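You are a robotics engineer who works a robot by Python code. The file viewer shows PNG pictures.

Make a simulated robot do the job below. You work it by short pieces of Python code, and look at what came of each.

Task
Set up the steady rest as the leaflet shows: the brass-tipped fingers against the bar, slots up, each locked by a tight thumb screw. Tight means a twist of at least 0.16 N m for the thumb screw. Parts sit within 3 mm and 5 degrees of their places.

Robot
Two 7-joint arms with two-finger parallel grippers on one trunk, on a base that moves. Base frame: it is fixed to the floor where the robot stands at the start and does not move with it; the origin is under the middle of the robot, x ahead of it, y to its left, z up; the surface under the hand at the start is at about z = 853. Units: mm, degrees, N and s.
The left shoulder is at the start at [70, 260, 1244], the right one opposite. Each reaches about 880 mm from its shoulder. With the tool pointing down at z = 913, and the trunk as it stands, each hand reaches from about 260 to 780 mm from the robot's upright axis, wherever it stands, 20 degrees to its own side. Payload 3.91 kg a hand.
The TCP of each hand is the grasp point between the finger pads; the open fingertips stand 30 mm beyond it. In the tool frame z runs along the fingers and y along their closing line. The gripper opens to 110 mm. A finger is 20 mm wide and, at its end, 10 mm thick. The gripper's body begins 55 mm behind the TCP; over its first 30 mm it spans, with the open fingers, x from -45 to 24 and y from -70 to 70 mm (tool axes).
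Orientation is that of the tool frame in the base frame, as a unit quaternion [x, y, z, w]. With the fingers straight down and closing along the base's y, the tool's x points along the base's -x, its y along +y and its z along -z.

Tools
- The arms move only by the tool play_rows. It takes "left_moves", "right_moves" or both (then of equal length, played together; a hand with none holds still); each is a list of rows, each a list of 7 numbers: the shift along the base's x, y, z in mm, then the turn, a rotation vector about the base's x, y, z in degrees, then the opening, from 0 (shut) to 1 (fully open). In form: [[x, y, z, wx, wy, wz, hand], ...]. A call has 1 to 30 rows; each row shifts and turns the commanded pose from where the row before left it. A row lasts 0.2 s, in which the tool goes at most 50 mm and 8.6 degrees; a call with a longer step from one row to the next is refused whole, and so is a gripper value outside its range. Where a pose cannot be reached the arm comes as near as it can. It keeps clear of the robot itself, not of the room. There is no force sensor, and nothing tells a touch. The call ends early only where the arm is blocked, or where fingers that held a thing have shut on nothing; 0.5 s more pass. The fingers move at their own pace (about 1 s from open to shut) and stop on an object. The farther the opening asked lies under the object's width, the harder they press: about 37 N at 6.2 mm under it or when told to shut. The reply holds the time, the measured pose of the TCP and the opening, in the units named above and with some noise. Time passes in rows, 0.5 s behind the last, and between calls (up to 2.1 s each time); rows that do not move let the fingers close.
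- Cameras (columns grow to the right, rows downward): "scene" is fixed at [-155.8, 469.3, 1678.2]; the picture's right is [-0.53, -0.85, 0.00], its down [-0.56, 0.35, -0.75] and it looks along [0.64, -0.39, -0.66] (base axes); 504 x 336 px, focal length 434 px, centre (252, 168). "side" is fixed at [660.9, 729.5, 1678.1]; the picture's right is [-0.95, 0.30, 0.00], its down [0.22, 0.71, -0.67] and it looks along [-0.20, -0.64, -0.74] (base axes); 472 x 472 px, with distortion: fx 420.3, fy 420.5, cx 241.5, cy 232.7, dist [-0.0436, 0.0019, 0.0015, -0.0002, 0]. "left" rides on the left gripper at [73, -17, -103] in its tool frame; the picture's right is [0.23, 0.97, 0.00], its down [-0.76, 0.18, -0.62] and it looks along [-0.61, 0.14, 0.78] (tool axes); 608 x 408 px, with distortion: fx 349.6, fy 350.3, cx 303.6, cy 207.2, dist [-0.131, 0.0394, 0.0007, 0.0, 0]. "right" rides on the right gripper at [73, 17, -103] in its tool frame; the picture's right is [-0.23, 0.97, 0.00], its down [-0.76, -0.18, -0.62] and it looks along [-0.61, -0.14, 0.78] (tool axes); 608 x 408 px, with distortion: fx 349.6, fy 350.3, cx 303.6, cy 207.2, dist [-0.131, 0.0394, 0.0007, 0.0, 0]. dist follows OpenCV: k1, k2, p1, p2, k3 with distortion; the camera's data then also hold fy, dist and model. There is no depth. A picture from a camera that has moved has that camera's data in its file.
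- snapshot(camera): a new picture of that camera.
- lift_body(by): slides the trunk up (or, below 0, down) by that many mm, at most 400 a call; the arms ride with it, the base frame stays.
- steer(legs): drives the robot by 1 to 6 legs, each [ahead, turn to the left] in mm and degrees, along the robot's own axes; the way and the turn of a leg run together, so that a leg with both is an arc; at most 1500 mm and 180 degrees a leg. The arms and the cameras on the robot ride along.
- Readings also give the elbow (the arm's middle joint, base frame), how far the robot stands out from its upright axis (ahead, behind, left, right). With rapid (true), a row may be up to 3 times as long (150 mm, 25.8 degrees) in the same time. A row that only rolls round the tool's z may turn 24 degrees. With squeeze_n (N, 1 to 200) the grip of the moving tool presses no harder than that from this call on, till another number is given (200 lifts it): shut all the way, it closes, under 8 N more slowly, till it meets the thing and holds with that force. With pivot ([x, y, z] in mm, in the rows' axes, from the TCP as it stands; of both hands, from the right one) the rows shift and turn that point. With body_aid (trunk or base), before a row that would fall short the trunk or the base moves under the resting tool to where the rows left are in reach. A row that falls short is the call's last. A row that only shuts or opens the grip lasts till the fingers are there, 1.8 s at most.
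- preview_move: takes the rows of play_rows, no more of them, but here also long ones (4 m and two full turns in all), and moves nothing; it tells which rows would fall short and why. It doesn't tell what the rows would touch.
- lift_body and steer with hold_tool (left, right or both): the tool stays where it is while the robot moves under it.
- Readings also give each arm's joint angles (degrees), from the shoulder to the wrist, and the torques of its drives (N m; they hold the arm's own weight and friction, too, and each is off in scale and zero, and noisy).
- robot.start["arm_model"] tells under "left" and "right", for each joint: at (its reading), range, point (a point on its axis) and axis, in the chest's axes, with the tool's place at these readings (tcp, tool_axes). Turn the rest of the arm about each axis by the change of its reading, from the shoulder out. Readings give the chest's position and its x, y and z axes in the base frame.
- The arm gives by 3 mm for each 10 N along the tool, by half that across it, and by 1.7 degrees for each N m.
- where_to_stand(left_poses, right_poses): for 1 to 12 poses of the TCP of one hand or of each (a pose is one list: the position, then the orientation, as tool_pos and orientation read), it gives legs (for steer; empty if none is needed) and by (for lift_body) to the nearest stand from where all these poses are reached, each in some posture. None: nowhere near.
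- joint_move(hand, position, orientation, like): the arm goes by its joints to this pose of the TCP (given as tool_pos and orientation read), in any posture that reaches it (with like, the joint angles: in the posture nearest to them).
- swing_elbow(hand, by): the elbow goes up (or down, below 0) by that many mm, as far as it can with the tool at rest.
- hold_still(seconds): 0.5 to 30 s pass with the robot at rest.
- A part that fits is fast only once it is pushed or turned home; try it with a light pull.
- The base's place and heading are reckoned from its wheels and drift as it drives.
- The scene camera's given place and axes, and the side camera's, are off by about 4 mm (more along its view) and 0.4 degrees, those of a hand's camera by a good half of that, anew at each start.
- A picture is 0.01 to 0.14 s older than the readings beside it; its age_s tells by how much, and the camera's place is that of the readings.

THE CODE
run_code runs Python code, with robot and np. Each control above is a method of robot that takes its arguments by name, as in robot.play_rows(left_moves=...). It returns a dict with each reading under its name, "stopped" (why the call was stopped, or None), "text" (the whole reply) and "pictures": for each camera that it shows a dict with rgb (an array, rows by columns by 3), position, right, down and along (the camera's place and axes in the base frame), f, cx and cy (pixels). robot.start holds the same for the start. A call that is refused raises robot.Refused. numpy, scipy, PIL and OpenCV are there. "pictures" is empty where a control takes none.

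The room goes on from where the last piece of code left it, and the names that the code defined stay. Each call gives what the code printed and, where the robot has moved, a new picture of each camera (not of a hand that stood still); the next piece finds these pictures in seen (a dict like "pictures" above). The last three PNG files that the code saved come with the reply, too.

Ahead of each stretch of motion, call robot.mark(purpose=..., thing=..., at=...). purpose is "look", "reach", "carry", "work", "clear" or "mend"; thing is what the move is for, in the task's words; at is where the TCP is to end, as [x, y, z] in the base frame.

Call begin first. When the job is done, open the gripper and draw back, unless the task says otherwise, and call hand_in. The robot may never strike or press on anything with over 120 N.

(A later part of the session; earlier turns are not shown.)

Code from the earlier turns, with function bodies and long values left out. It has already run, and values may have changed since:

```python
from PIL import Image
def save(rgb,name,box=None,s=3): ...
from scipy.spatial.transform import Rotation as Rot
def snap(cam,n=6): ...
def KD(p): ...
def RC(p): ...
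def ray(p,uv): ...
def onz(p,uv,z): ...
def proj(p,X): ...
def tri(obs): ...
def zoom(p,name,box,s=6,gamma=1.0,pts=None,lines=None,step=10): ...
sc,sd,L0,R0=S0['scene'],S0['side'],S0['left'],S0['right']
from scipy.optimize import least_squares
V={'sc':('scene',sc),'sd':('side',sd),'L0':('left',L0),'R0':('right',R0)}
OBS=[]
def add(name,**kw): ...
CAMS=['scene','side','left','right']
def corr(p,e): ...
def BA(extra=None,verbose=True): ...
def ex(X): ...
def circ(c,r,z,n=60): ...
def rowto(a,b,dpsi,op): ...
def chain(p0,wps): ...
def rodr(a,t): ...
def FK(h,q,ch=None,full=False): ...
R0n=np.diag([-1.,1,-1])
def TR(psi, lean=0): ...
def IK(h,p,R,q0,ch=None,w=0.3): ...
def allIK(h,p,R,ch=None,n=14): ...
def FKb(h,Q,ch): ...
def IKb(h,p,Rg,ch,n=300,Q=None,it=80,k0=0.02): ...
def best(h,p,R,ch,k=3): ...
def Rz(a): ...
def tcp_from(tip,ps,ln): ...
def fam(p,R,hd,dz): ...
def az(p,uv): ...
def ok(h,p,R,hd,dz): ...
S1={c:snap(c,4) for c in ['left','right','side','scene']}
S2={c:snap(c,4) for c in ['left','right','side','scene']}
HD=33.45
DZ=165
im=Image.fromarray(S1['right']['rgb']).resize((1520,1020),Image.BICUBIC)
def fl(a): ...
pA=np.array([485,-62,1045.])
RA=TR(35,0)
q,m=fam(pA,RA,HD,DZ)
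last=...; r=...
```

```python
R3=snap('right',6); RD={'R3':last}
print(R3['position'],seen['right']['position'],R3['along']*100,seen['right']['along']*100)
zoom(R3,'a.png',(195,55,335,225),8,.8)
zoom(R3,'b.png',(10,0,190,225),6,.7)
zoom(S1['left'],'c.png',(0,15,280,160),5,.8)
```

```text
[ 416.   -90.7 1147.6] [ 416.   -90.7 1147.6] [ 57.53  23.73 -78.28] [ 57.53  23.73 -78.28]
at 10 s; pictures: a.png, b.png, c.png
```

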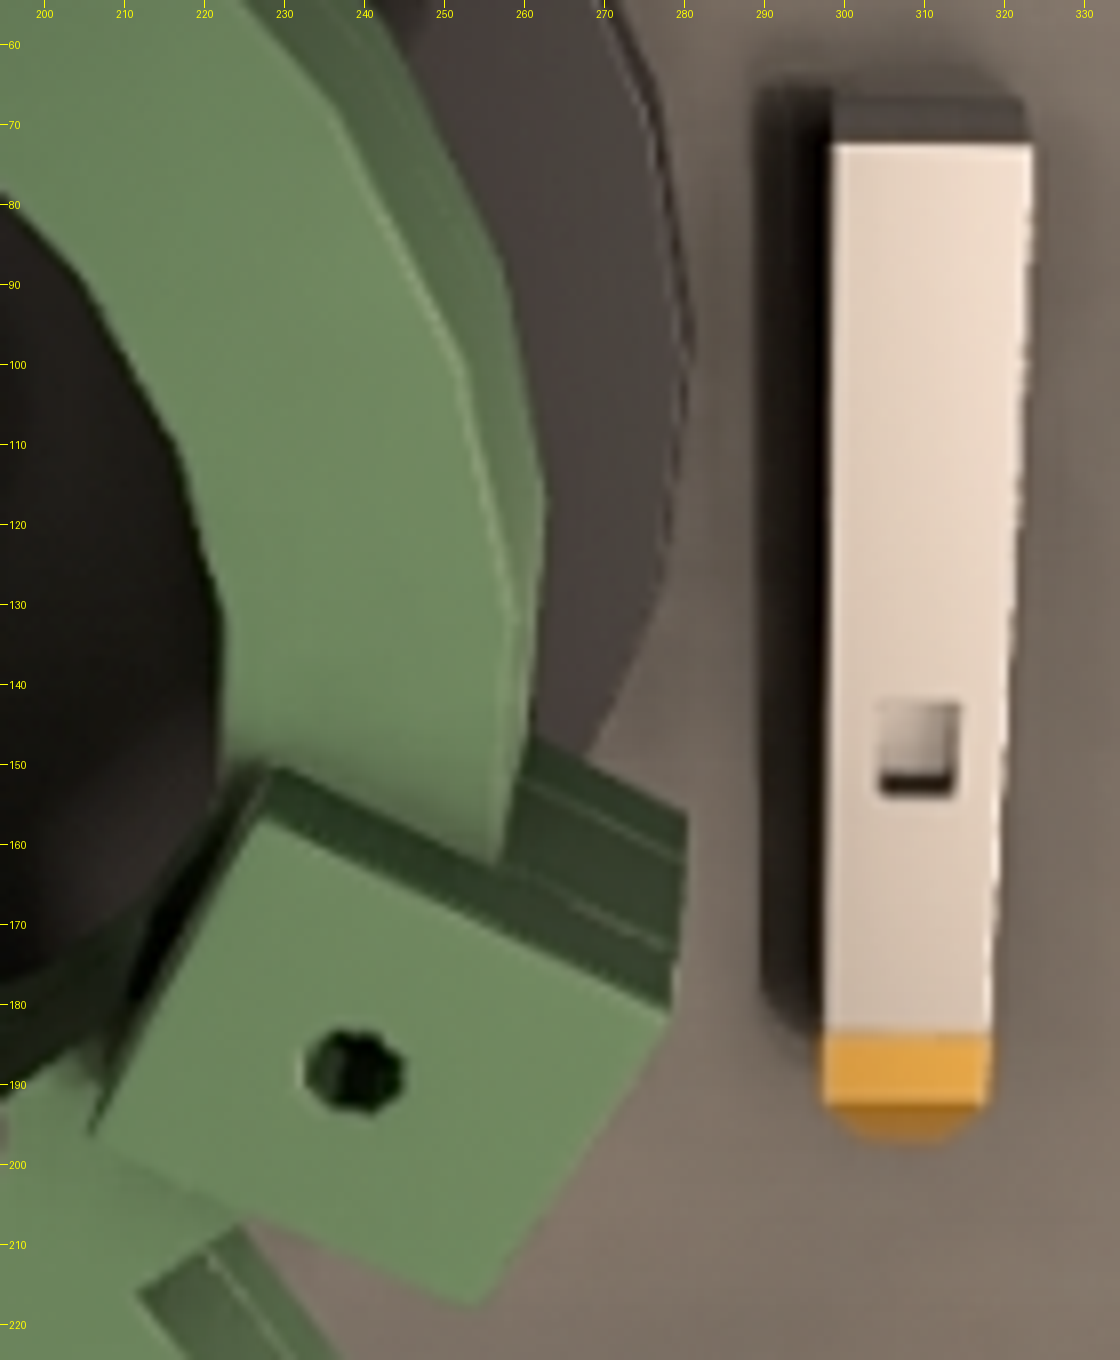

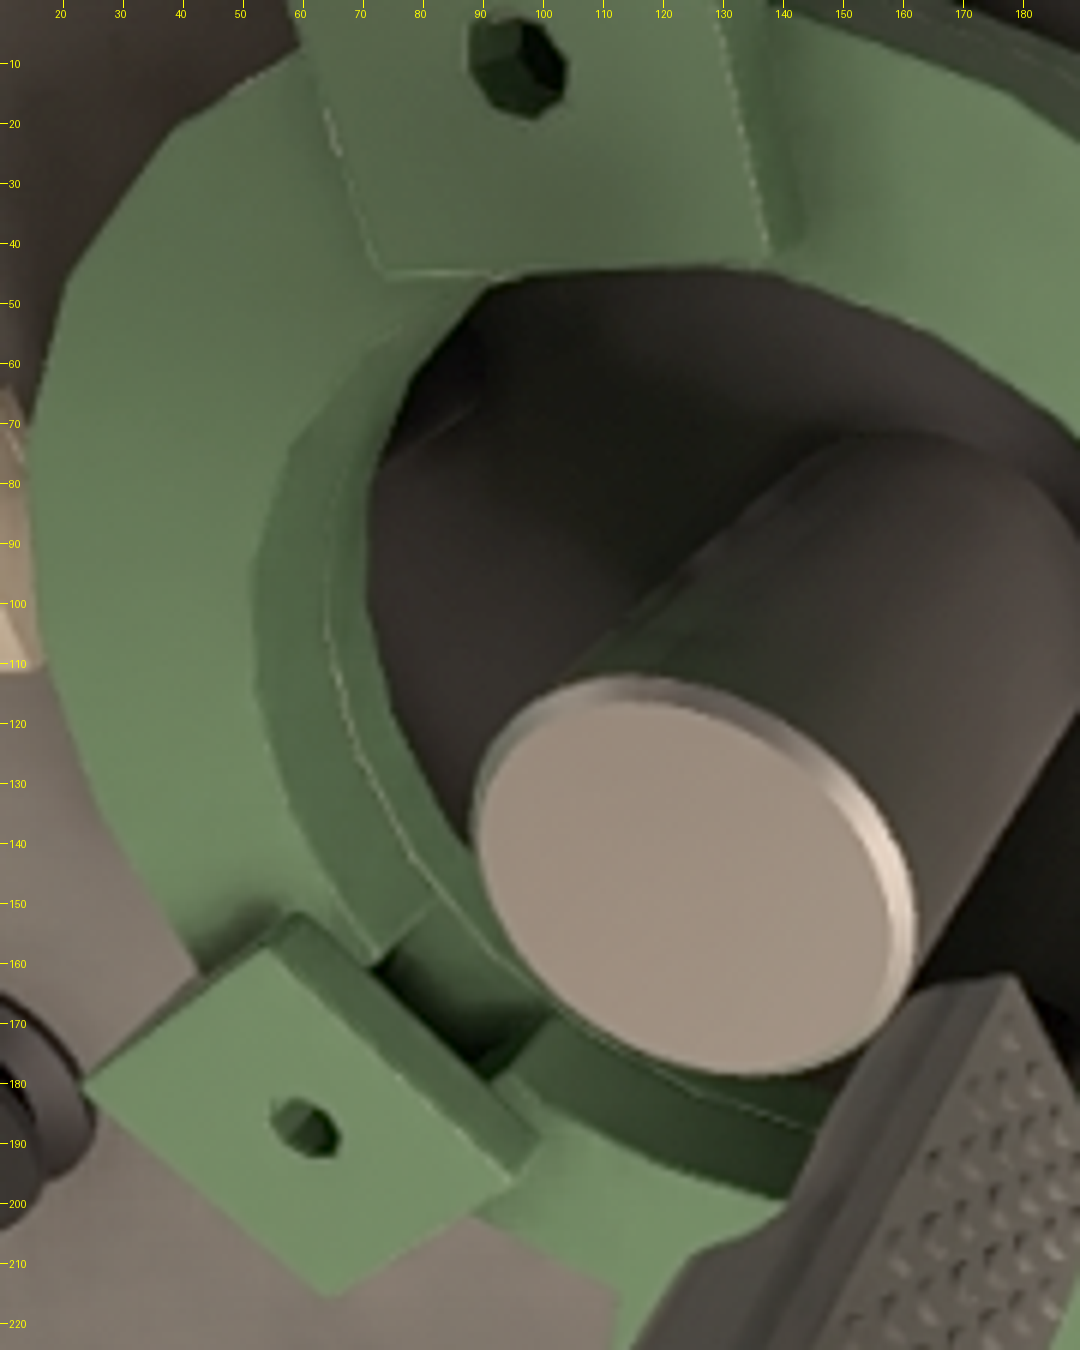

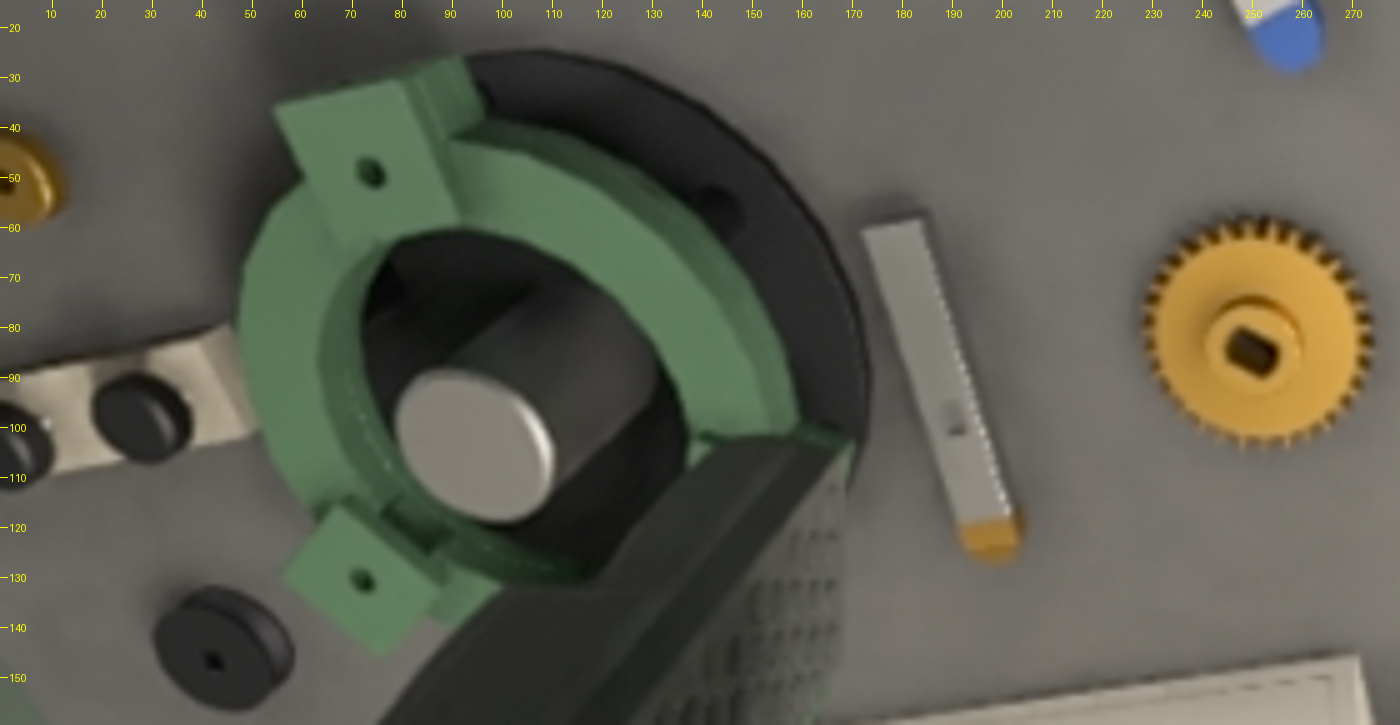

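```python
zoom(S1['right'],'a.png',(255,0,530,150),5,.8)
zoom(R3,'b.png',(380,0,608,215),6,.8)
zoom(S2['left'],'c.png',(50,0,300,130),6,.8)
```

```text
at 10 s; pictures: a.png, b.png, c.png
```

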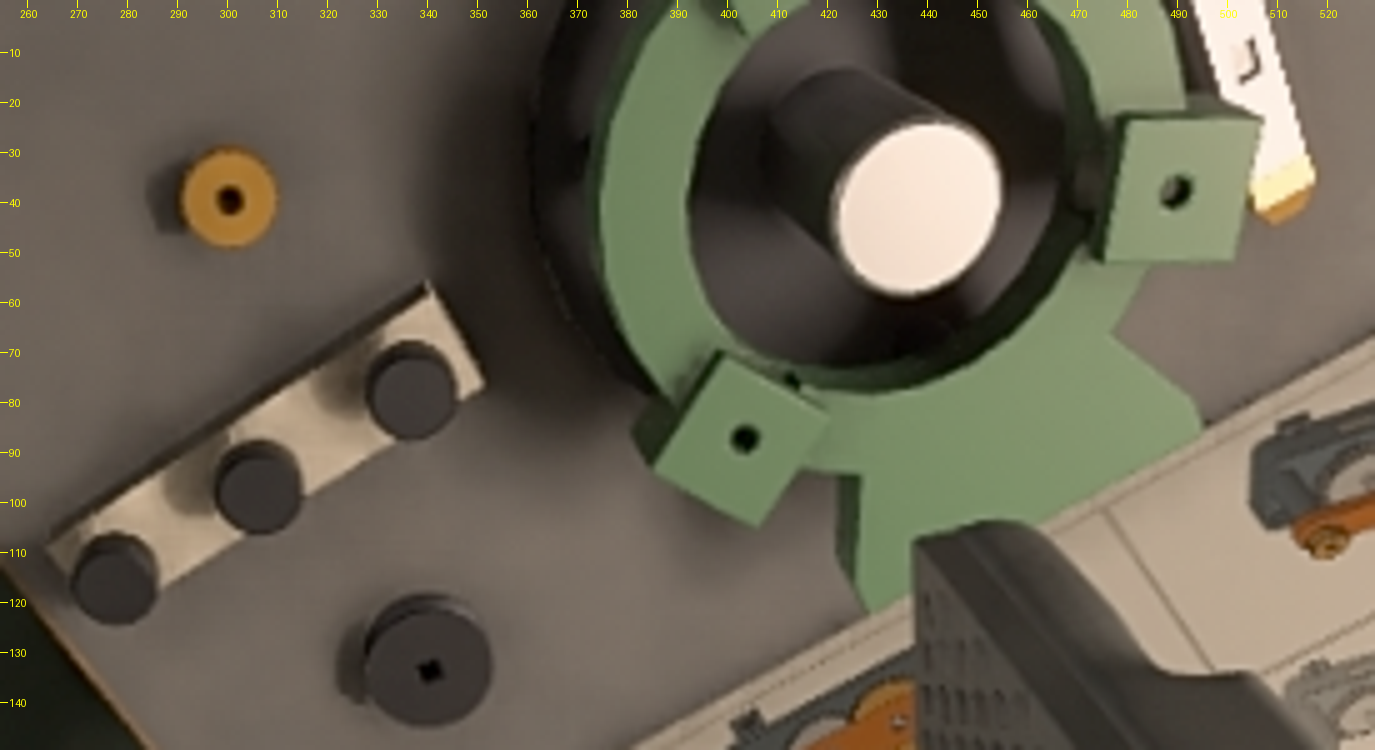

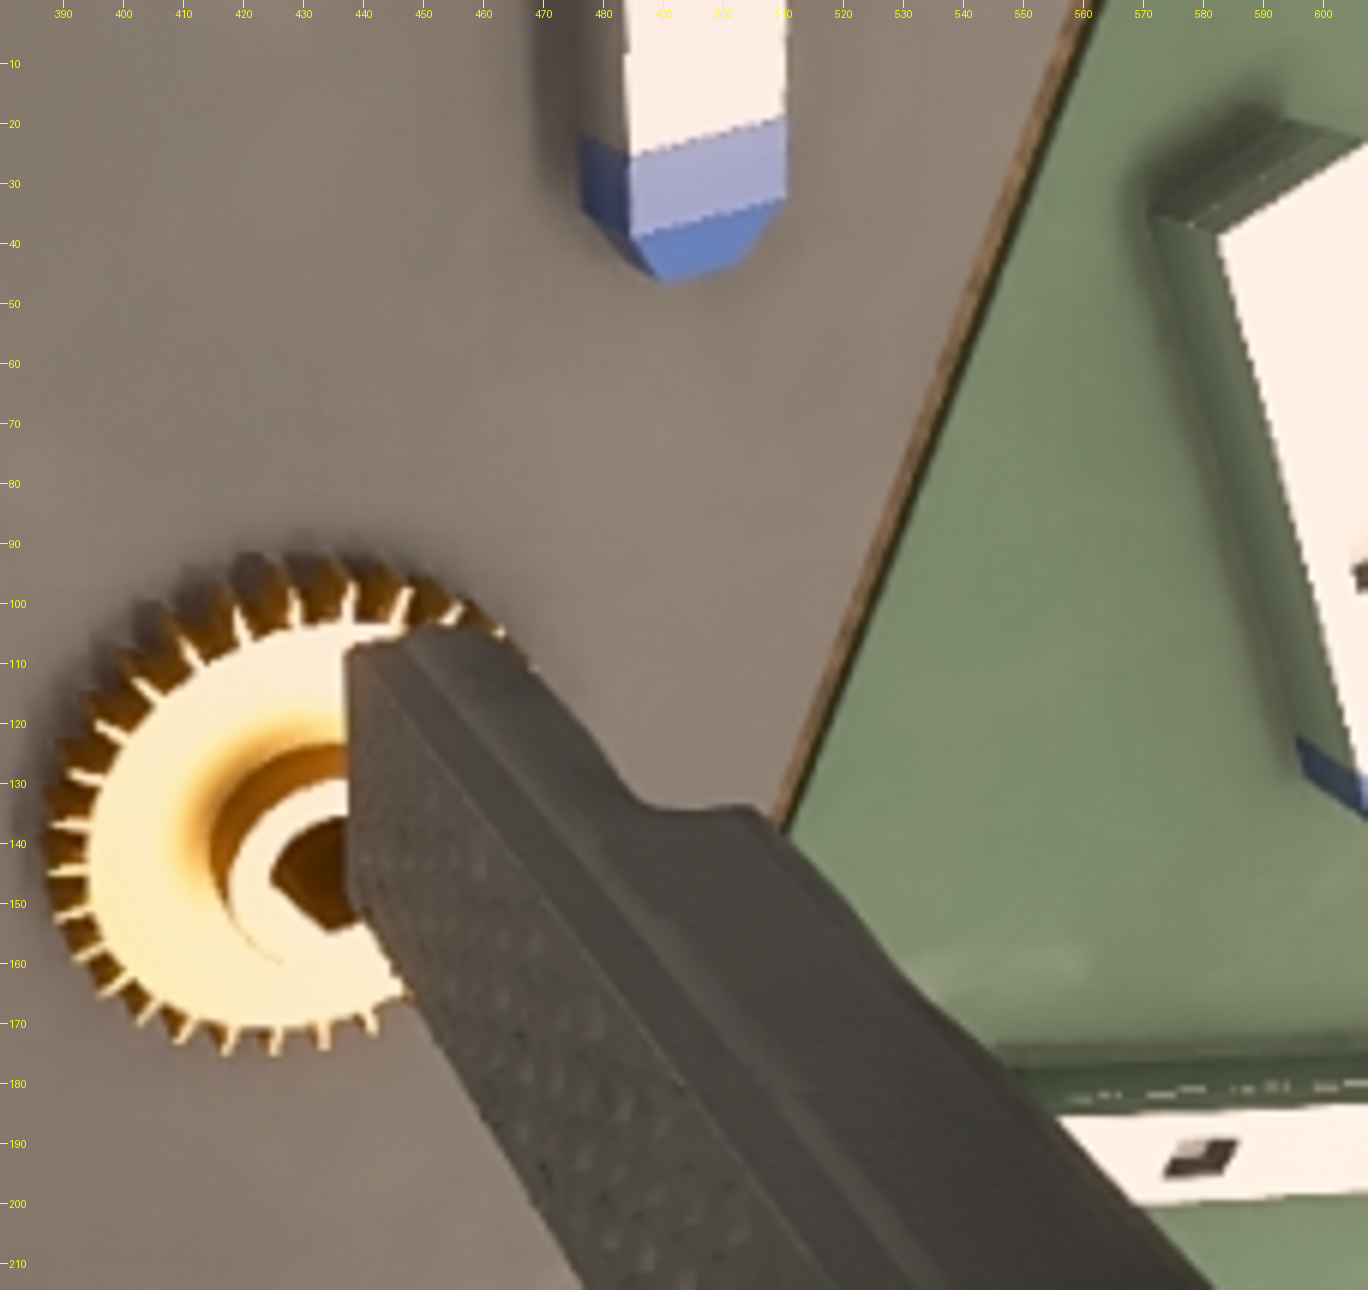

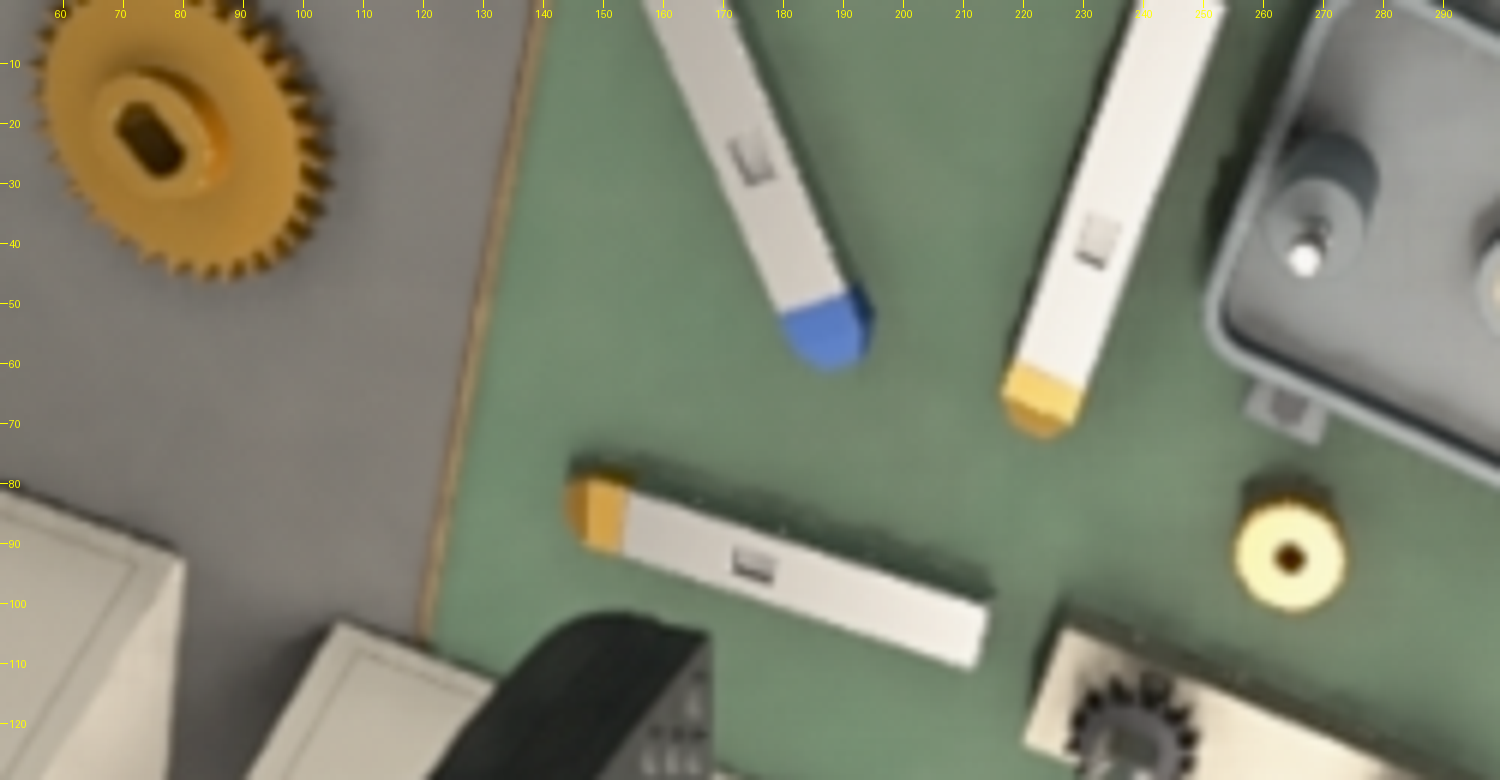

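```python
V.update(L1=('left',S1['left']),R1=('right',S1['right']),L2=('left',S2['left']),R3=('right',R3))
PRE={'sc','sd','L0','R0','L1','R1'}
OLD=list(OBS); OBS=[]
ren={'hA':'A:h','hB':'B:h','hC':'C:h','bar':'A:bar','f2a':'F2:rL','f2b':'F2:rR','f1a':'F1:rR','f1b':'F1:rL'}
for v,n,uv in OLD: OBS.append((v,ren.get(n,n),uv))
# guide frame: r outward, t = left of outward ; names: (i/o)(p/m)(level)
add('A:h',R3=(95.7,10.7),L1=(73.7,49)); add('B:h',R3=(238.7,188.4),R1=(489.7,37.6)); add('C:h',R3=(60.2,187.3),L1=(72,130.6),R1=(403.3,87.1))
add('A:bar',R3=(124,147.8),R1=(438,41.3),L1=(93.7,104))
add('B:ip0',R3=(226.4,156.3),R1=(480,23.2),R0=(543.3,54.5)); add('B:op0',R3=(278.2,181.1),R1=(506.6,23.2),R0=(579.5,54.3)); add('B:om0',R3=(253.8,218.3),R1=(501,51.8),R0=(566.5,91)); add('B:im0',R3=(205.3,196.7),R1=(475,51.8),R0=(532.7,91.5))
add('B:op1',R3=(279,173)); add('B:op2',R3=(280,161.9)); add('B:op3',R3=(280.6,156.2))
add('C:im0',R3=(54.2,157.4),R1=(399.3,70.2),R0=(431,115)); add('C:om0',R3=(23,180.3),R1=(385.2,93),R0=(410.7,143.3),L1=(55.7,129.5)); add('C:op0',R3=(64.2,216.2),R1=(405.7,105.2),L1=(75.5,146.3)); add('C:ip0',R3=(95,196.6))
add('C:im1',R3=(60,151.5)); add('C:ip1',R3=(99.8,189.3))
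add('A:im0',R3=(73.5,45),R0=(443.5,32)); add('A:om0',L1=(79.7,30)); add('A:op0',L1=(54.3,35.7))
OBS=[o for o in OBS if o[1]!='A:im0']; add('A:ip0',R3=(73.5,45),R0=(443.5,32)); add('A:im0',R3=(137.6,42.3))
add('A:om3',L1=(92.5,25.5),L0=(22,55.7))
add('F1:rR',R3=(298.3,72.3),L1=(171.6,60.5)); add('F1:rL',R3=(323.6,72.4),L1=(183.6,58)); add('F1:bL',R3=(322.5,66.4))
add('F1:tR',R3=(297.3,192.4),L1=(192.5,124.3),R1=(506,42)); add('F1:tL',R3=(318,192.4),L1=(202.7,123),R1=(517.7,36.3))
add('F1:cR',R3=(297.3,183.4)); add('F1:cL',R3=(318.3,183.4))
add('F1:s0L',R3=(314.4,142.1)); add('F1:s1L',R3=(314,154.1)); add('F1:s1R',R3=(304.1,154.1))
add('pul',R1=(340.3,133.6),L1=(42.2,146.6)); add('nut1',R1=(300.5,39.4)); add('gear',L1=(250,85),L2=(74.4,22.6)); add('nut2',L2=(264.5,92.4))
add('F2:rR',L2=(214.3,101.1)); add('F2:rL',L2=(211.5,111)); add('F2:tR',L2=(147.6,79.2),L0=(336.3,145.5)); add('F2:tL',L2=(147,90.3),L0=(338.5,158.7))
add('F3:tR',L2=(216.3,65.3),L0=(413.8,86.8)); add('F3:tL',L2=(228.5,70.2),L0=(430.2,85.3)); add('F3:rR',sc=(228.3,295.3)); add('F3:rL',sc=(222.2,301.7))
add('b2a',R3=(582.2,38.5)); add('wood',L2=(226.5,103.8)); add('wood2',L2=(219.7,123.2))
add('post',L0=(508.7,18.5),sd=(345.3,279.5),sc=(195.8,284.5),L2=(266.8,42.7))
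add('s1',R0=(348.2,122.3),sd=(158.6,154.3),sc=(335.3,130.2),R1=(337,78.8)); add('s2',R0=(307.8,145.5),sd=(148.8,144.8),sc=(345,121.2),R1=(306,98)); add('s3',R0=(270.8,167.3),sd=(139.3,135.8),sc=(354.2,112.6),R1=(277.3,116.5))
PAR={}; PRI={}
def par(n,v,s=None,mu=None):
    PAR[n]=np.atleast_1d(np.array(v,float)); PRI[n]=(PAR[n].copy() if mu is None else np.array(mu,float),np.ones(len(PAR[n]))*(np.array(s) if s is not None else 100.))
for c in CAMS: par(c,np.zeros(6),np.array([3,3,5,.3,.3,.3])*(1 if c in('scene','side') else .55))
par('odo',[0,0,0],[4,4,.6])
par('ring',[560.7,-162.3,936.3,200.8]); par('rd',[82,62,102,20,13]); par('lv',[10,26,34])
par('fd',[10,15,116,105,58,70,4.5]); par('zf',871)
par('F1',[492.7,-54.3,20]); par('F2',[466,316,-65]); par('F3',[291.5,244.2,20.3])
def rz(a):
    a=np.radians(a);c,s=np.cos(a),np.sin(a);return np.array([[c,-s,0],[s,c,0],[0,0,1]])
def rv(w):
    w=np.radians(w);t=np.linalg.norm(w); return rodr(w/t,t) if t>1e-14 else np.eye(3)
def fpt(P,k):
    hw,h,lt,lc,s0,s1,sw=P['fd']; sg=1 if k[-1]=='L' else -1
    return np.array({'r':(0,hw,0),'b':(0,hw,-h),'t':(lt,hw,0),'c':(lc,hw,0),'tb':(lt,hw,-h),'s0':(s0,sw,0),'s1':(s1,sw,0)}[k[:-1]])*[1,sg,1]
GA={'A':0,'B':-120,'C':120}
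def PT(P,n):
    if ':' not in n: return P[n]
    o,k=n.split(':')
    if o in GA:
        rh,ri,ro,hw,zb=P['rd']
        if k=='h': l=(rh,0,0)
        elif k=='bar': l=(0,0,zb)
        else: l=(ri if k[0]=='i' else ro, hw if k[1]=='p' else -hw, 0 if k[2]=='0' else -P['lv'][int(k[2])-1])
        return P['ring'][:3]+rz(P['ring'][3]+GA[o])@np.array(l)
    return np.array([P[o][0],P[o][1],P['zf'][0]])+rz(P[o][2])@fpt(P,k)
RCc={}
def campose(P,v):
    c,p=V[v]
    if v not in RCc: RCc[v]=RC(p)
    R=RCc[v]; o=np.array(p['position'],float)
    if 'v'+v in P: e=P['v'+v]; o=o+e[:3]; R=R@rv(e[3:]).T
    e=P[c]; o=o+R.T@e[:3]; R=rv(e[3:])@R
    if v in PRE or c in('side','scene'): Z=rz(P['odo'][2]); o=Z@o+[P['odo'][0],P['odo'][1],0]; R=R@Z.T
    return o,R
def pj(p,c):
    x=c[:,0]/c[:,2];y=c[:,1]/c[:,2]; k1,k2,p1,p2,k3=p.get('dist',np.zeros(5)); r2=x*x+y*y; g=1+k1*r2+k2*r2*r2
    return np.c_[p['f']*(x*g+2*p1*x*y+p2*(r2+2*x*x))+p['cx'],p.get('fy',p['f'])*(y*g+p1*(r2+2*y*y)+2*p2*x*y)+p['cy']]
def VP(v):
    o,R=campose(PAR,v); q=dict(V[v][1]); q['position']=o; q['right'],q['down'],q['along']=R; return q
EXTRA=[]; VS={}
def BA2(show=None):
    for v,(c,p) in V.items():
        if c in('left','right') and 'v'+v not in PAR: par('v'+v,np.zeros(6),VS.get(v,[.55,.55,.55,.06,.06,.06]))
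    for n in {o[1] for o in OBS}:
        if ':' not in n and n not in PAR: par(n,tri([(V[v][1],uv) for v,m,uv in OBS if m==n])[0])
    keys=list(PAR); idx=np.cumsum([0]+[len(PAR[k]) for k in keys])
    un=lambda x:{k:x[idx[i]:idx[i+1]] for i,k in enumerate(keys)}
    mu=np.concatenate([PRI[k][0] for k in keys]); sg=np.concatenate([PRI[k][1] for k in keys])
    byv={v:[(n,uv) for w,n,uv in OBS if w==v] for v in V}; byv={v:o for v,o in byv.items() if o}; nm={o[1] for o in OBS}
    def res(x):
        P=un(x); r=[]; Xs={n:PT(P,n) for n in nm}
        for v,ob in byv.items():
            o,R=campose(P,v)
            r.append(((pj(V[v][1],(np.array([Xs[n] for n,uv in ob])-o)@R.T)-np.array([uv for n,uv in ob]))/.3).ravel())
        r.append((x-mu)/sg)
        for f in EXTRA: r.append(np.ravel(f(P)))
        return np.concatenate(r)
    s=least_squares(res,np.concatenate([PAR[k] for k in keys]),method='lm',diff_step=None,xtol=1e-7,ftol=1e-6)
    PAR.update(un(s.x.copy())); global SIG; SIG=un(np.sqrt(np.diag(np.linalg.inv(s.jac.T@s.jac))))
    print('chi2',round(2*s.cost),'dof',len(s.fun)-len(s.x)); i=0
    for v,ob in byv.items():
        for n,uv in ob:
            if np.abs(s.fun[i:i+2]).max()>2.7: print('  out',v,n,s.fun[i:i+2]*.3)
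            i+=2
    for k in (show or keys): print(k,PAR[k],'+-',SIG[k])
BA2()
```

```text
chi2 219 dof 286
  out R0 C:im0 [0.99 0.16]
  out R3 B:op1 [-0.33  0.99]
scene [ 2.73  0.46 -2.5   0.03 -0.6   0.21] +- [2.1  2.26 2.48 0.12 0.11 0.11]
side [ 0.81 -0.72  2.89  0.19  0.14  0.09] +- [2.26 2.29 2.59 0.13 0.12 0.13]
left [ 1.44  0.96  1.52 -0.06 -0.12 -0.09] +- [1.2  1.23 1.7  0.1  0.09 0.09]
right [-0.76  0.35  1.31 -0.22  0.13  0.  ] +- [1.33 1.26 1.8  0.08 0.08 0.09]
odo [-0.15 -0.94  0.38] +- [0.97 1.23 0.08]
ring [ 560.88 -160.56  934.12  200.99] +- [1.7  1.51 1.83 0.12]
rd [ 82.06  63.58 104.49  20.49  12.99] +- [0.2  0.16 0.25 0.07 0.24]
lv [ 9.5  27.2  36.47] +- [0.23 0.5  0.38]
fd [ 10.11  16.7  117.18 106.35  61.97  74.2    4.56] +- [0.08 0.99 0.33 0.4  0.36 0.32 0.16]
zf [868.88] +- [1.93]
F1 [492.42 -53.13  20.9 ] +- [1.6  1.42 0.14]
F2 [463.1  317.98 -64.34] +- [1.58 1.5  0.19]
F3 [289.27 244.98  20.91] +- [1.44 1.47 0.33]
vL0 [-0.01 -0.16 -0.3  -0.01  0.03 -0.03] +- [0.46 0.47 0.47 0.05 0.05 0.05]
vR0 [-0.24 -0.42  0.05 -0.03  0.01 -0.06] +- [0.45 0.45 0.42 0.05 0.05 0.05]
vL1 [ 0.14  0.29  0.38  0.01 -0.03  0.02] +- [0.47 0.48 0.49 0.05 0.05 0.05]
vR1 [ 0.23  0.37 -0.26  0.02 -0.    0.06] +- [0.47 0.47 0.48 0.05 0.05 0.05]
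vL2 [-0.07  0.02 -0.06  0.01  0.01  0.01] +- [0.51 0.51 0.51 0.05 0.05 0.05]
vR3 [ 0.07 -0.    0.19 -0.    0.02 -0.02] +- [0.51 0.51 0.48 0.05 0.05 0.05]
s3 [ 645.75 -423.35  896.75] +- [2.09 1.86 2.24]
b2b [363.8  142.56 869.5 ] +- [1.49 1.38 2.25]
pul [ 716.43 -322.02  869.11] +- [2.05 1.79 2.1 ]
s1 [ 603.2  -310.61  897.3 ] +- [1.92 1.69 2.12]
wood2 [478.75 347.05 872.76] +- [1.63 1.54 2.01]
wood [440.39 332.01 873.56] +- [1.58 1.51 2.  ]
nut2 [378.85 364.14 872.15] +- [1.55 1.53 2.  ]
post [297.52 302.31 954.77] +- [1.44 1.4  1.82]
gear [506.75  71.16 876.87] +- [1.63 1.42 2.14]
nut1 [ 534.79 -356.47  870.83] +- [1.9  1.7  2.24]
b2a [381.44 132.75 869.69] +- [1.47 1.38 2.  ]
s2 [ 624.3  -367.12  896.93] +- [2.   1.76 2.18]
at 10 s; pictures: none, as the robot has not moved
```

```python
def cat(names,out):
    ims=[Image.open(n) for n in names]; W=sum(i.width for i in ims); H=max(i.height for i in ims)
    o=Image.new('RGB',(W,H)); x=0
    for i in ims: o.paste(i,(x,0)); x+=i.width
    o.save(out)
zoom(R0,'t1.png',(150,150,205,215),12,.6,step=5); zoom(R3,'t2.png',(150,150,205,215),12,.6,step=5); cat(['t1.png','t2.png'],'a.png')
zoom(S2['right'],'t1.png',(425,95,480,165),12,.6,step=5); zoom(R3,'t2.png',(425,95,480,165),12,.6,step=5); cat(['t1.png','t2.png'],'b.png')
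# nominal mount, from readings
def mount(p,r,h='right'):
    R=Rot.from_quat(r[h+'_orientation']).as_matrix(); return R.T@(p['position']-np.array(r[h+'_tool_pos'])),RC(p)@R
for p,r in [(R0,robot.start),(R3,last)]:
    o,R=mount(p,r); print(o,(R*100).ravel())
o,R=mount(L0,robot.start,'left'); print(o,(R*100).ravel())
print(last['right_orientation'],last['right_tool_pos'])
print((RC(S1['right'])@R0n*100).ravel(),(RC(S1['left'])@R0n*100).ravel())
```

```text
[  73.5    17.99 -102.64] [-22.81  97.36  -0.26 -76.2  -18.01 -62.2  -60.61 -13.99  78.3 ]
[  73.05   16.33 -102.79] [-22.63  97.41  -0.06 -76.39 -17.78 -62.04 -60.44 -13.99  78.43]
[  72.03  -16.06 -103.8 ] [ 22.65  97.4    0.14 -76.12  17.79 -62.36 -60.76  14.02  78.18]
[-0.301, 0.954, 0.003, 0.001] [485.2, -61.5, 1045.0]
[-22.82  97.36  -0.11 -76.17 -17.92 -62.27 -60.65 -14.13  78.25] [ 22.82  97.36   0.03 -76.19  17.88 -62.25 -60.61  14.19  78.26]
at 10 s; pictures: t1.png, t2.png, b.png
```

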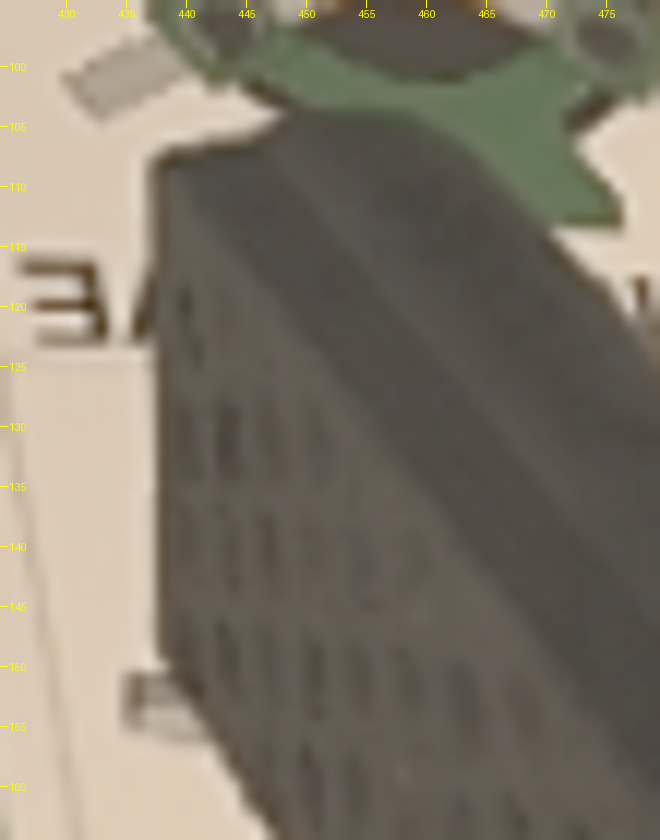

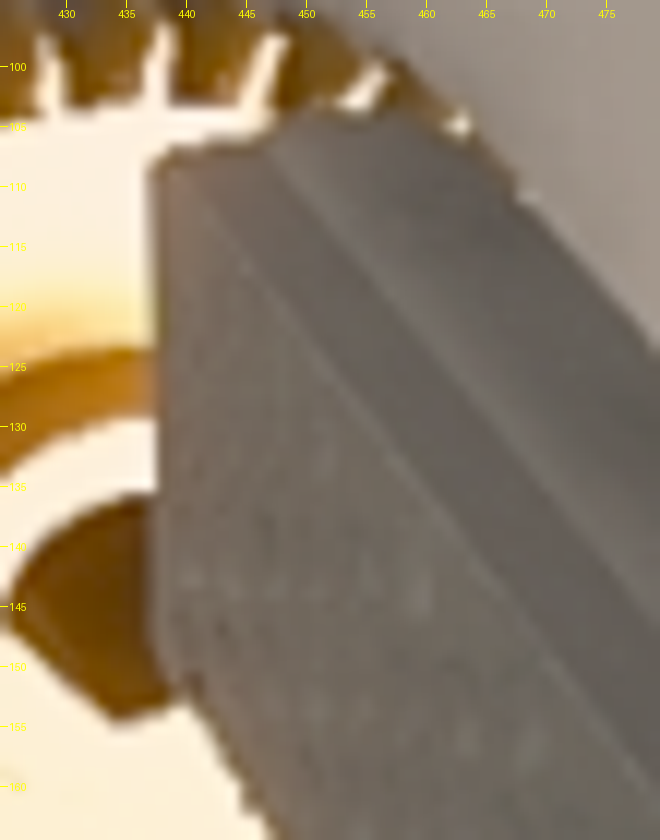

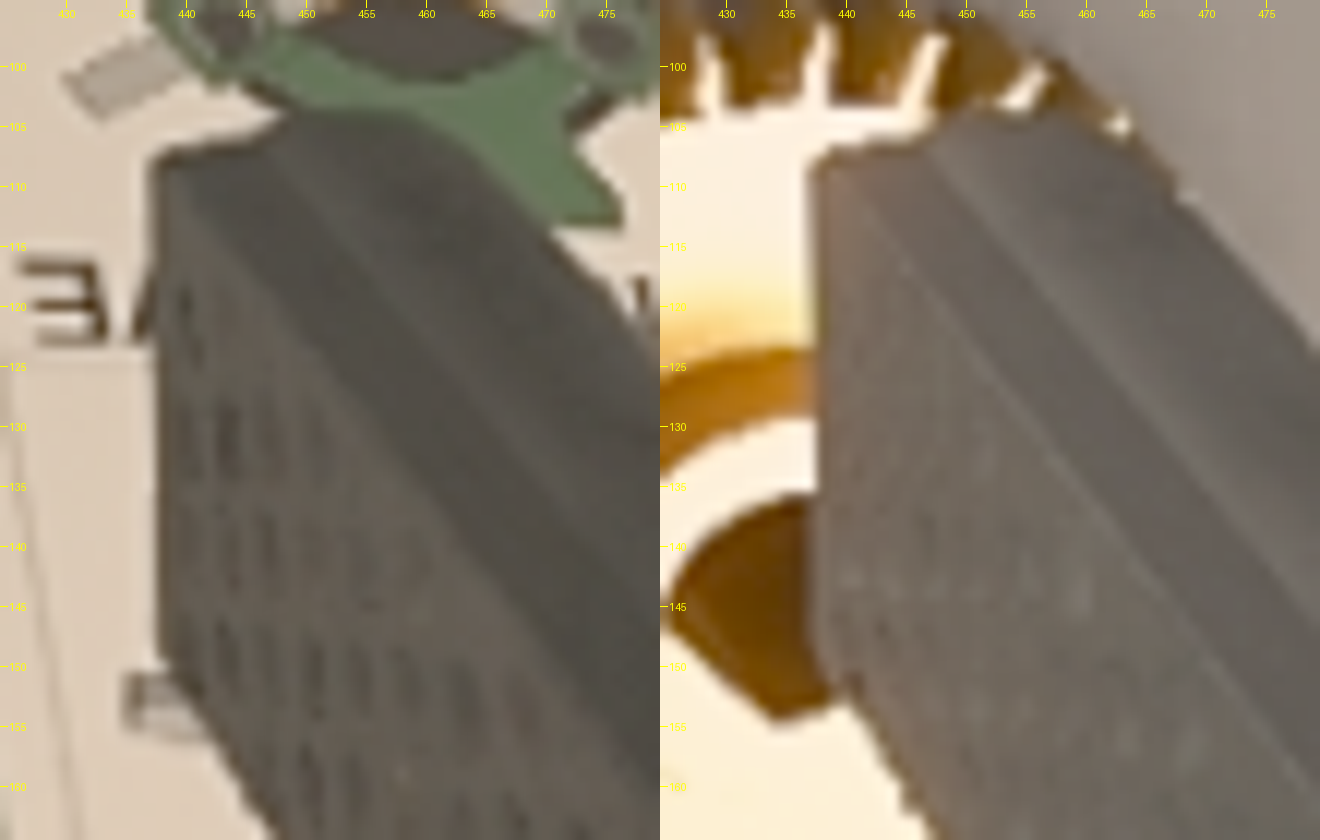

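```python
import os
def zoom2(out,*specs):
    ns=[]
    for i,s in enumerate(specs):
        n=f'/tmp/z{i}.bmp'; zoom(s[0],n,*s[1:4],**(s[4] if len(s)>4 else {'step':5})); ns.append(n)
    cat(ns,out)
zoom2('a.png',(S2['right'],(150,150,205,215),12,.6),(R0,(150,150,205,215),12,.6))
al=np.array([-.6063,-.1418,.7825]); al/=np.linalg.norm(al); ri=np.array([al[1],-al[0],0]); ri/=np.linalg.norm(ri)
MR=np.array([ri,np.cross(al,ri),al]); MO=np.array([72.9,17.05,-103.0]); print(MR)
def toolcam(P):
    e=P['right']; return MO+MR.T@e[:3],rv(e[3:])@MR
def TC():
    o,R=toolcam(PAR); q=dict(R0); q['position']=o; q['right'],q['down'],q['along']=R; return q
def ony(p,uv,y):
    o,d=ray(p,uv); return o+d*(y-o[1])/d[1]
tc=TC()
for uv,y in [((436.8,107.2),55),((437.6,149.2),55),((178,161.8),-55),((196,196.5),-55)]: print(onz(tc,uv,30),ony(tc,uv,y))
```

```text
[[-0.23  0.97  0.  ]
 [-0.76 -0.18 -0.62]
 [-0.61 -0.14  0.78]]
[ 8.12 55.86 30.  ] [ 9.5  55.   27.13]
[-11.57  55.95  30.  ] [-9.58 55.   26.85]
[  8.23 -56.63  30.  ] [  9.66 -55.    27.04]
[-11.53 -56.53  30.  ] [ -9.77 -55.    27.22]
at 10 s; pictures: a.png
```

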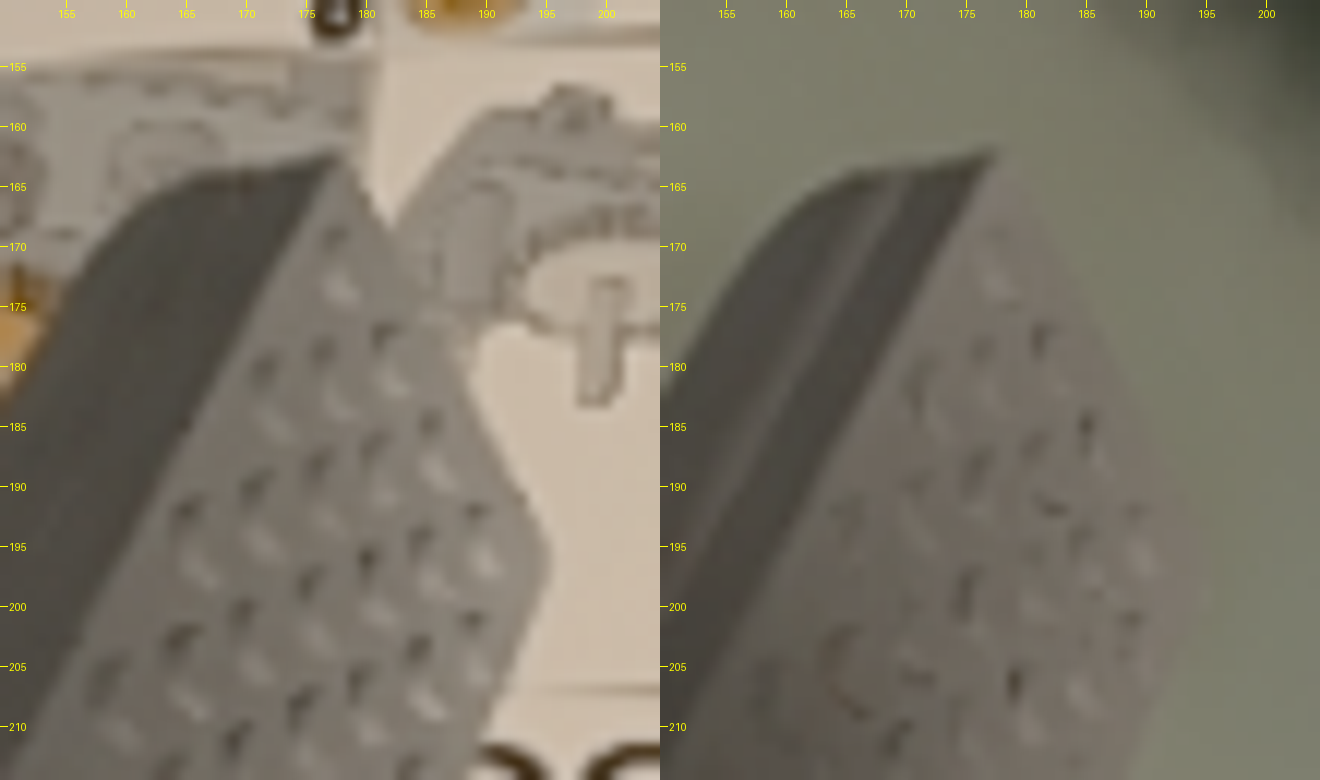

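```python
par('tip',[9.7,55,29.5],[.5,.15,.8])
TUV=np.array([(436.8,107.2),(437.6,149.2),(178,161.8),(196,196.3)])
def ex_tip(P):
    o,R=toolcam(P); Xs=P['tip']*np.array([[1,1,1],[-1,1,1],[1,-1,1],[-1,-1,1]])
    return (pj(R0,(Xs-o)@R.T)-TUV)/.35
EXTRA[:]=[ex_tip]
OBS=[o for o in OBS if not(o[0]=='R0' and o[1]=='C:im0')]
KEY=['right','tip','odo','ring','rd','lv','fd','zf','F1','F2','F3']
BA2(KEY)
p=VP('R3'); zf=PAR['zf'][0]
def inF(o,Xw): return rz(-PAR[o][2])@(np.array(Xw)-[PAR[o][0],PAR[o][1],0])
for z in [zf-16,zf-13,zf-10,zf-8]:
    print(round(z,1),[round(float(np.linalg.norm((onz(p,uv,z)-PAR['ring'][:3])[:2])),1) for uv in [(281.2,96),(276.8,67),(277,128),(280,96),(275.6,67)]],inF('F1',onz(p,(281.2,96),z)),
      [round(float(np.linalg.norm((onz(VP('L0'),uv,z)-PAR['ring'][:3])[:2])),1) for uv in [(50,51.5),(93,66),(124,95),(50,53.7),(92,68),(122.5,96.5)]],[round(float(np.linalg.norm((onz(VP('R0'),uv,z)-PAR['ring'][:3])[:2])),1) for uv in [(381.5,83),(386,95),(378,60)]])
for n in ['B:op0','B:ip0','B:om0','A:bar','A:om0']: print(n,inF('F1',PT(PAR,n)))
# bore corners on the inner face of C
def inG(g,Xw): return rz(-PAR['ring'][3]-GA[g])@(np.array(Xw)-PAR['ring'][:3])
def onG(p,uv,g,r,ax=0):
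    o,d=ray(p,uv); o=inG(g,o); d=rz(-PAR['ring'][3]-GA[g])@d; return o+d*(r-o[ax])/d[ax]
for uv in [(71,160.7),(91.5,179.3),(81.7,149.8),(101.7,168.3)]: print(onG(p,uv,'C',63.5))
for uv in [(177.5,202.5),(187,202),(178.5,207),(187.8,206.3)]: print(onG(VP('sd'),uv,'B',104.4))
print('bar r',[np.linalg.norm(onG(p,uv,'A',11,2)[:2]) for uv in [(115,111.7),(162.2,152),(140,117.5)]],[np.linalg.norm(onG(p,uv,'A',13,2)[:2]) for uv in [(134,178.7),(89.2,140),(115,116.2),(158.3,155)]])
```

```text
chi2 209 dof 292
  out R3 B:op1 [-0.33  0.99]
right [-0.86 -0.8   2.65 -0.23  0.11  0.02] +- [0.22 0.5  0.67 0.08 0.07 0.06]
tip [ 9.63 55.03 28.98] +- [0.09 0.15 0.71]
odo [-0.1  -1.07  0.38] +- [0.73 1.03 0.07]
ring [ 560.77 -160.53  932.44  201.03] +- [0.67 0.59 1.08 0.09]
rd [ 82.04  63.52 104.45  20.46  12.97] +- [0.19 0.15 0.22 0.07 0.24]
lv [ 9.49 27.19 36.47] +- [0.23 0.5  0.38]
fd [ 10.11  16.69 117.19 106.34  61.96  74.2    4.56] +- [0.07 0.99 0.3  0.38 0.36 0.31 0.16]
zf [867.14] +- [1.17]
F1 [492.29 -53.17  20.93] +- [0.63 0.58 0.12]
F2 [462.87 318.02 -64.33] +- [0.86 0.99 0.18]
F3 [289.07 244.91  20.97] +- [0.83 1.02 0.32]
851.1 [99.9, 99.8, 100.3, 98.9, 98.9] [ 25.94 -24.81 851.14] [99.3, 98.9, 98.7, 96.6, 95.6, 95.5] [99.1, 99.8, 99.4]
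854.1 [100.1, 100.2, 100.1, 99.1, 99.3] [ 24.82 -24.65 854.14] [100.2, 100.6, 100.6, 97.5, 97.4, 97.4] [99.3, 99.8, 99.9]
857.1 [100.3, 100.7, 99.9, 99.3, 99.7] [ 23.7  -24.48 857.14] [101.1, 102.4, 102.6, 98.4, 99.2, 99.4] [99.6, 99.8, 100.5]
859.1 [100.4, 100.9, 99.8, 99.4, 100.0] [ 22.96 -24.37 859.14] [101.8, 103.6, 103.8, 99.1, 100.4, 100.7] [99.7, 99.8, 100.8]
B:op0 [ 59.94 -24.   932.44]
B:ip0 [ 39.53 -59.48 932.44]
B:om0 [ 95.41 -44.41 932.44]
A:bar [  25.59 -124.75  945.41]
A:om0 [ -78.89 -104.45  932.44]
[ 63.5  -10.34  -9.98]
[ 63.5   10.24 -10.8 ]
[ 63.5  -10.36 -27.  ]
[ 63.5   10.92 -28.18]
[104.4  -12.13  -8.87]
[104.4   12.09 -10.3 ]
[104.4  -11.39 -25.21]
[104.4   12.67 -25.91]
bar r [np.float64(24.880788633994904), np.float64(25.01046499874119), np.float64(25.882842418657305)] [np.float64(24.24278396097646), np.float64(23.56479963904856), np.float64(22.730187341439855), np.float64(22.99339373083606)]
at 10 s; pictures: none, as the robot has not moved
```

```python
from scipy.interpolate import PchipInterpolator
CUR=dict(p=pA.copy(),psi=35.,lean=0.,op=110.)
LOG=[]
def plan(wps,op=None,v=36,w=7.5,n=None,ease=True,cur=None):
    c=cur or CUR
    W=np.array([list(c['p'])+[c['psi'],c['lean']]]+[list(x)+[0]*(5-len(x)) for x in wps],float)
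    d=np.diff(W,axis=0); seg=np.maximum(np.linalg.norm(d[:,:3],axis=1)/v,np.hypot(d[:,3],d[:,4])/w).clip(1e-3); s=np.r_[0,np.cumsum(seg)]
    f=PchipInterpolator(s,W)
    N=n or int(np.ceil(s[-1]+(1 if ease else 0)))
    wt=np.ones(N)
    if ease and N>2: wt[0]=wt[-1]=.5
    T=f(np.r_[0,np.cumsum(wt)]/wt.sum()*s[-1]); op=c['op'] if op is None else op
    rows=[fl(np.r_[T[i+1,:3]-T[i,:3],np.degrees(Rot.from_matrix(TR(*T[i+1,3:])@TR(*T[i,3:]).T).as_rotvec()),op/110]) for i in range(N)]
    return rows,dict(p=T[-1,:3].copy(),psi=T[-1,3],lean=T[-1,4],op=op)
def rep(r):
    Rm=Rot.from_quat(r['right_orientation']).as_matrix()
    e=np.array(r['right_tool_pos'])-CUR['p']; w=np.degrees(Rot.from_matrix(Rm@TR(CUR['psi'],CUR['lean']).T).as_rotvec())
    print('t',r['clock'],'cmd',CUR['p'],round(CUR['psi'],1),'err',e,w,'open',r['right_opening'],'chest z',r['chest position'][2],'stop',r['stopped']); print('   q',r['right_joint angles'],'tq',r['right_joint torques'])
def play(rows,new,check=True,**kw):
    global last
    if check:
        t=robot.preview_move(right_moves=rows)['text']
        if 'short' in t: print('PREVIEW',t); raise RuntimeError('would fall short')
    r=robot.play_rows(right_moves=rows,**kw); last=r; CUR.update(new); LOG.append((dict(CUR),{k:v for k,v in r.items() if k!='pictures'})); rep(r)
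    if r['stopped']: print(r['text']); raise RuntimeError('stopped')
    return r
def go(wps,op=None,squeeze_n=None,**k):
    rows,new=plan(wps,op,**k); return play(rows,new,**({'squeeze_n':squeeze_n} if squeeze_n else {}))
def grip(op,**kw): return play([[0,0,0,0,0,0,op/110]],dict(op=op),check=False,**kw)
CMD={'R3':dict(CUR)}
def view(name,n=5):
    p=snap('right',n); V[name]=('right',p); RD[name]=last; CMD[name]=dict(CUR); RCc.pop(name,None); return p
def Fw(o,u,v,z): return np.array([PAR[o][0],PAR[o][1],0])+rz(PAR[o][2])@np.array([u,v,z])
g=Fw('F1',27,.7,935); a1=PAR['F1'][2]
rows,new=plan([list(g+[-3,-1,45])+[a1+2],list(g)+[a1]],26)
print(robot.preview_move(right_moves=rows)['text'])
r=play(rows,new,check=False)
R4=view('R4')
```

```text
every row is in reach
t 11.2 cmd [517.26 -42.87 935.  ] 20.9 err [ 0.54  0.27 -1.  ] [-0.11 -0.02  0.05] open 26.0 chest z 1409.5 stop None
   q [74.8, 45.7, -115.0, 108.1, -58.3, -20.7, 161.4] tq [17.6, 4.24, 6.17, 1.71, 0.26, 0.06, -0.01]
at 11 s; pictures: scene, right, side
```

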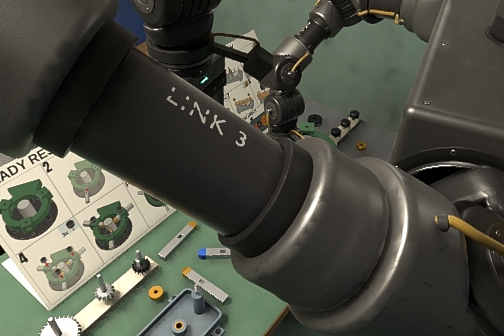

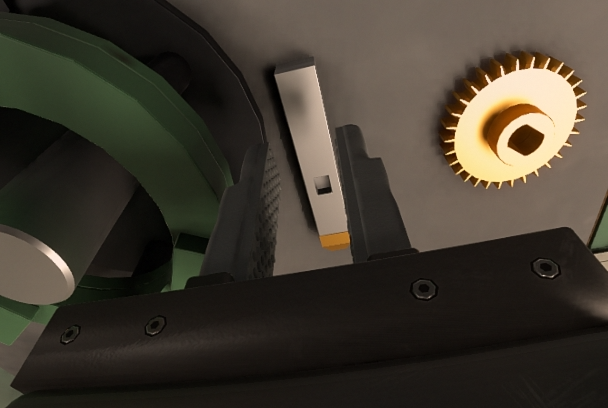

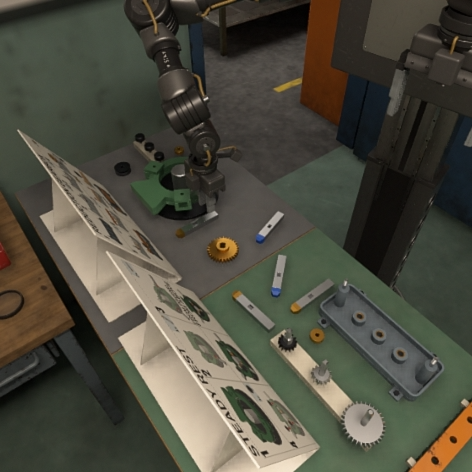

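```python
FK_=['rL','rR','bL','bR','tL','tR','cL','cR','s0L','s0R','s1L','s1R']
def pred(v,names,pr=True):
    uv=proj(VP(v),[PT(PAR,n) for n in names])
    if pr: print({n:tuple(round(float(x),1) for x in u) for n,u in zip(names,uv) if 0<=u[0]<608 and 0<=u[1]<408})
    return uv
uv=pred('R4',['F1:'+k for k in FK_]+['gear','B:op3','B:op2'])
zoom2('a.png',(R4,(250,45,340,160),8,.7,dict(pts=uv)),(R4,(280,150,370,265),8,.7,dict(pts=uv)))
zoom2('b.png',(R4,(490,110,560,170),10,1,dict(pts=uv)),(R4,(245,110,365,190),7,.5,dict(pts=proj(TC(),[[9.6,13,29],[9.6,-13,29],[-9.6,-13,29],[9.6,23,29],[9.6,-23,29]]))))
```

```text
{'F1:rL': (311.9, 62.0), 'F1:rR': (270.5, 71.9), 'F1:bL': (311.3, 53.0), 'F1:bR': (273.1, 62.2), 'F1:tL': (350.1, 239.9), 'F1:tR': (320.2, 245.0), 'F1:cL': (347.6, 228.0), 'F1:cR': (316.9, 233.3), 'F1:s0L': (326.0, 172.7), 'F1:s0R': (310.3, 175.8), 'F1:s1L': (330.0, 189.8), 'F1:s1R': (314.8, 192.7), 'gear': (522.6, 137.2), 'B:op3': (273.1, 210.9), 'B:op2': (271.8, 222.8)}
at 11 s; pictures: a.png, b.png
```

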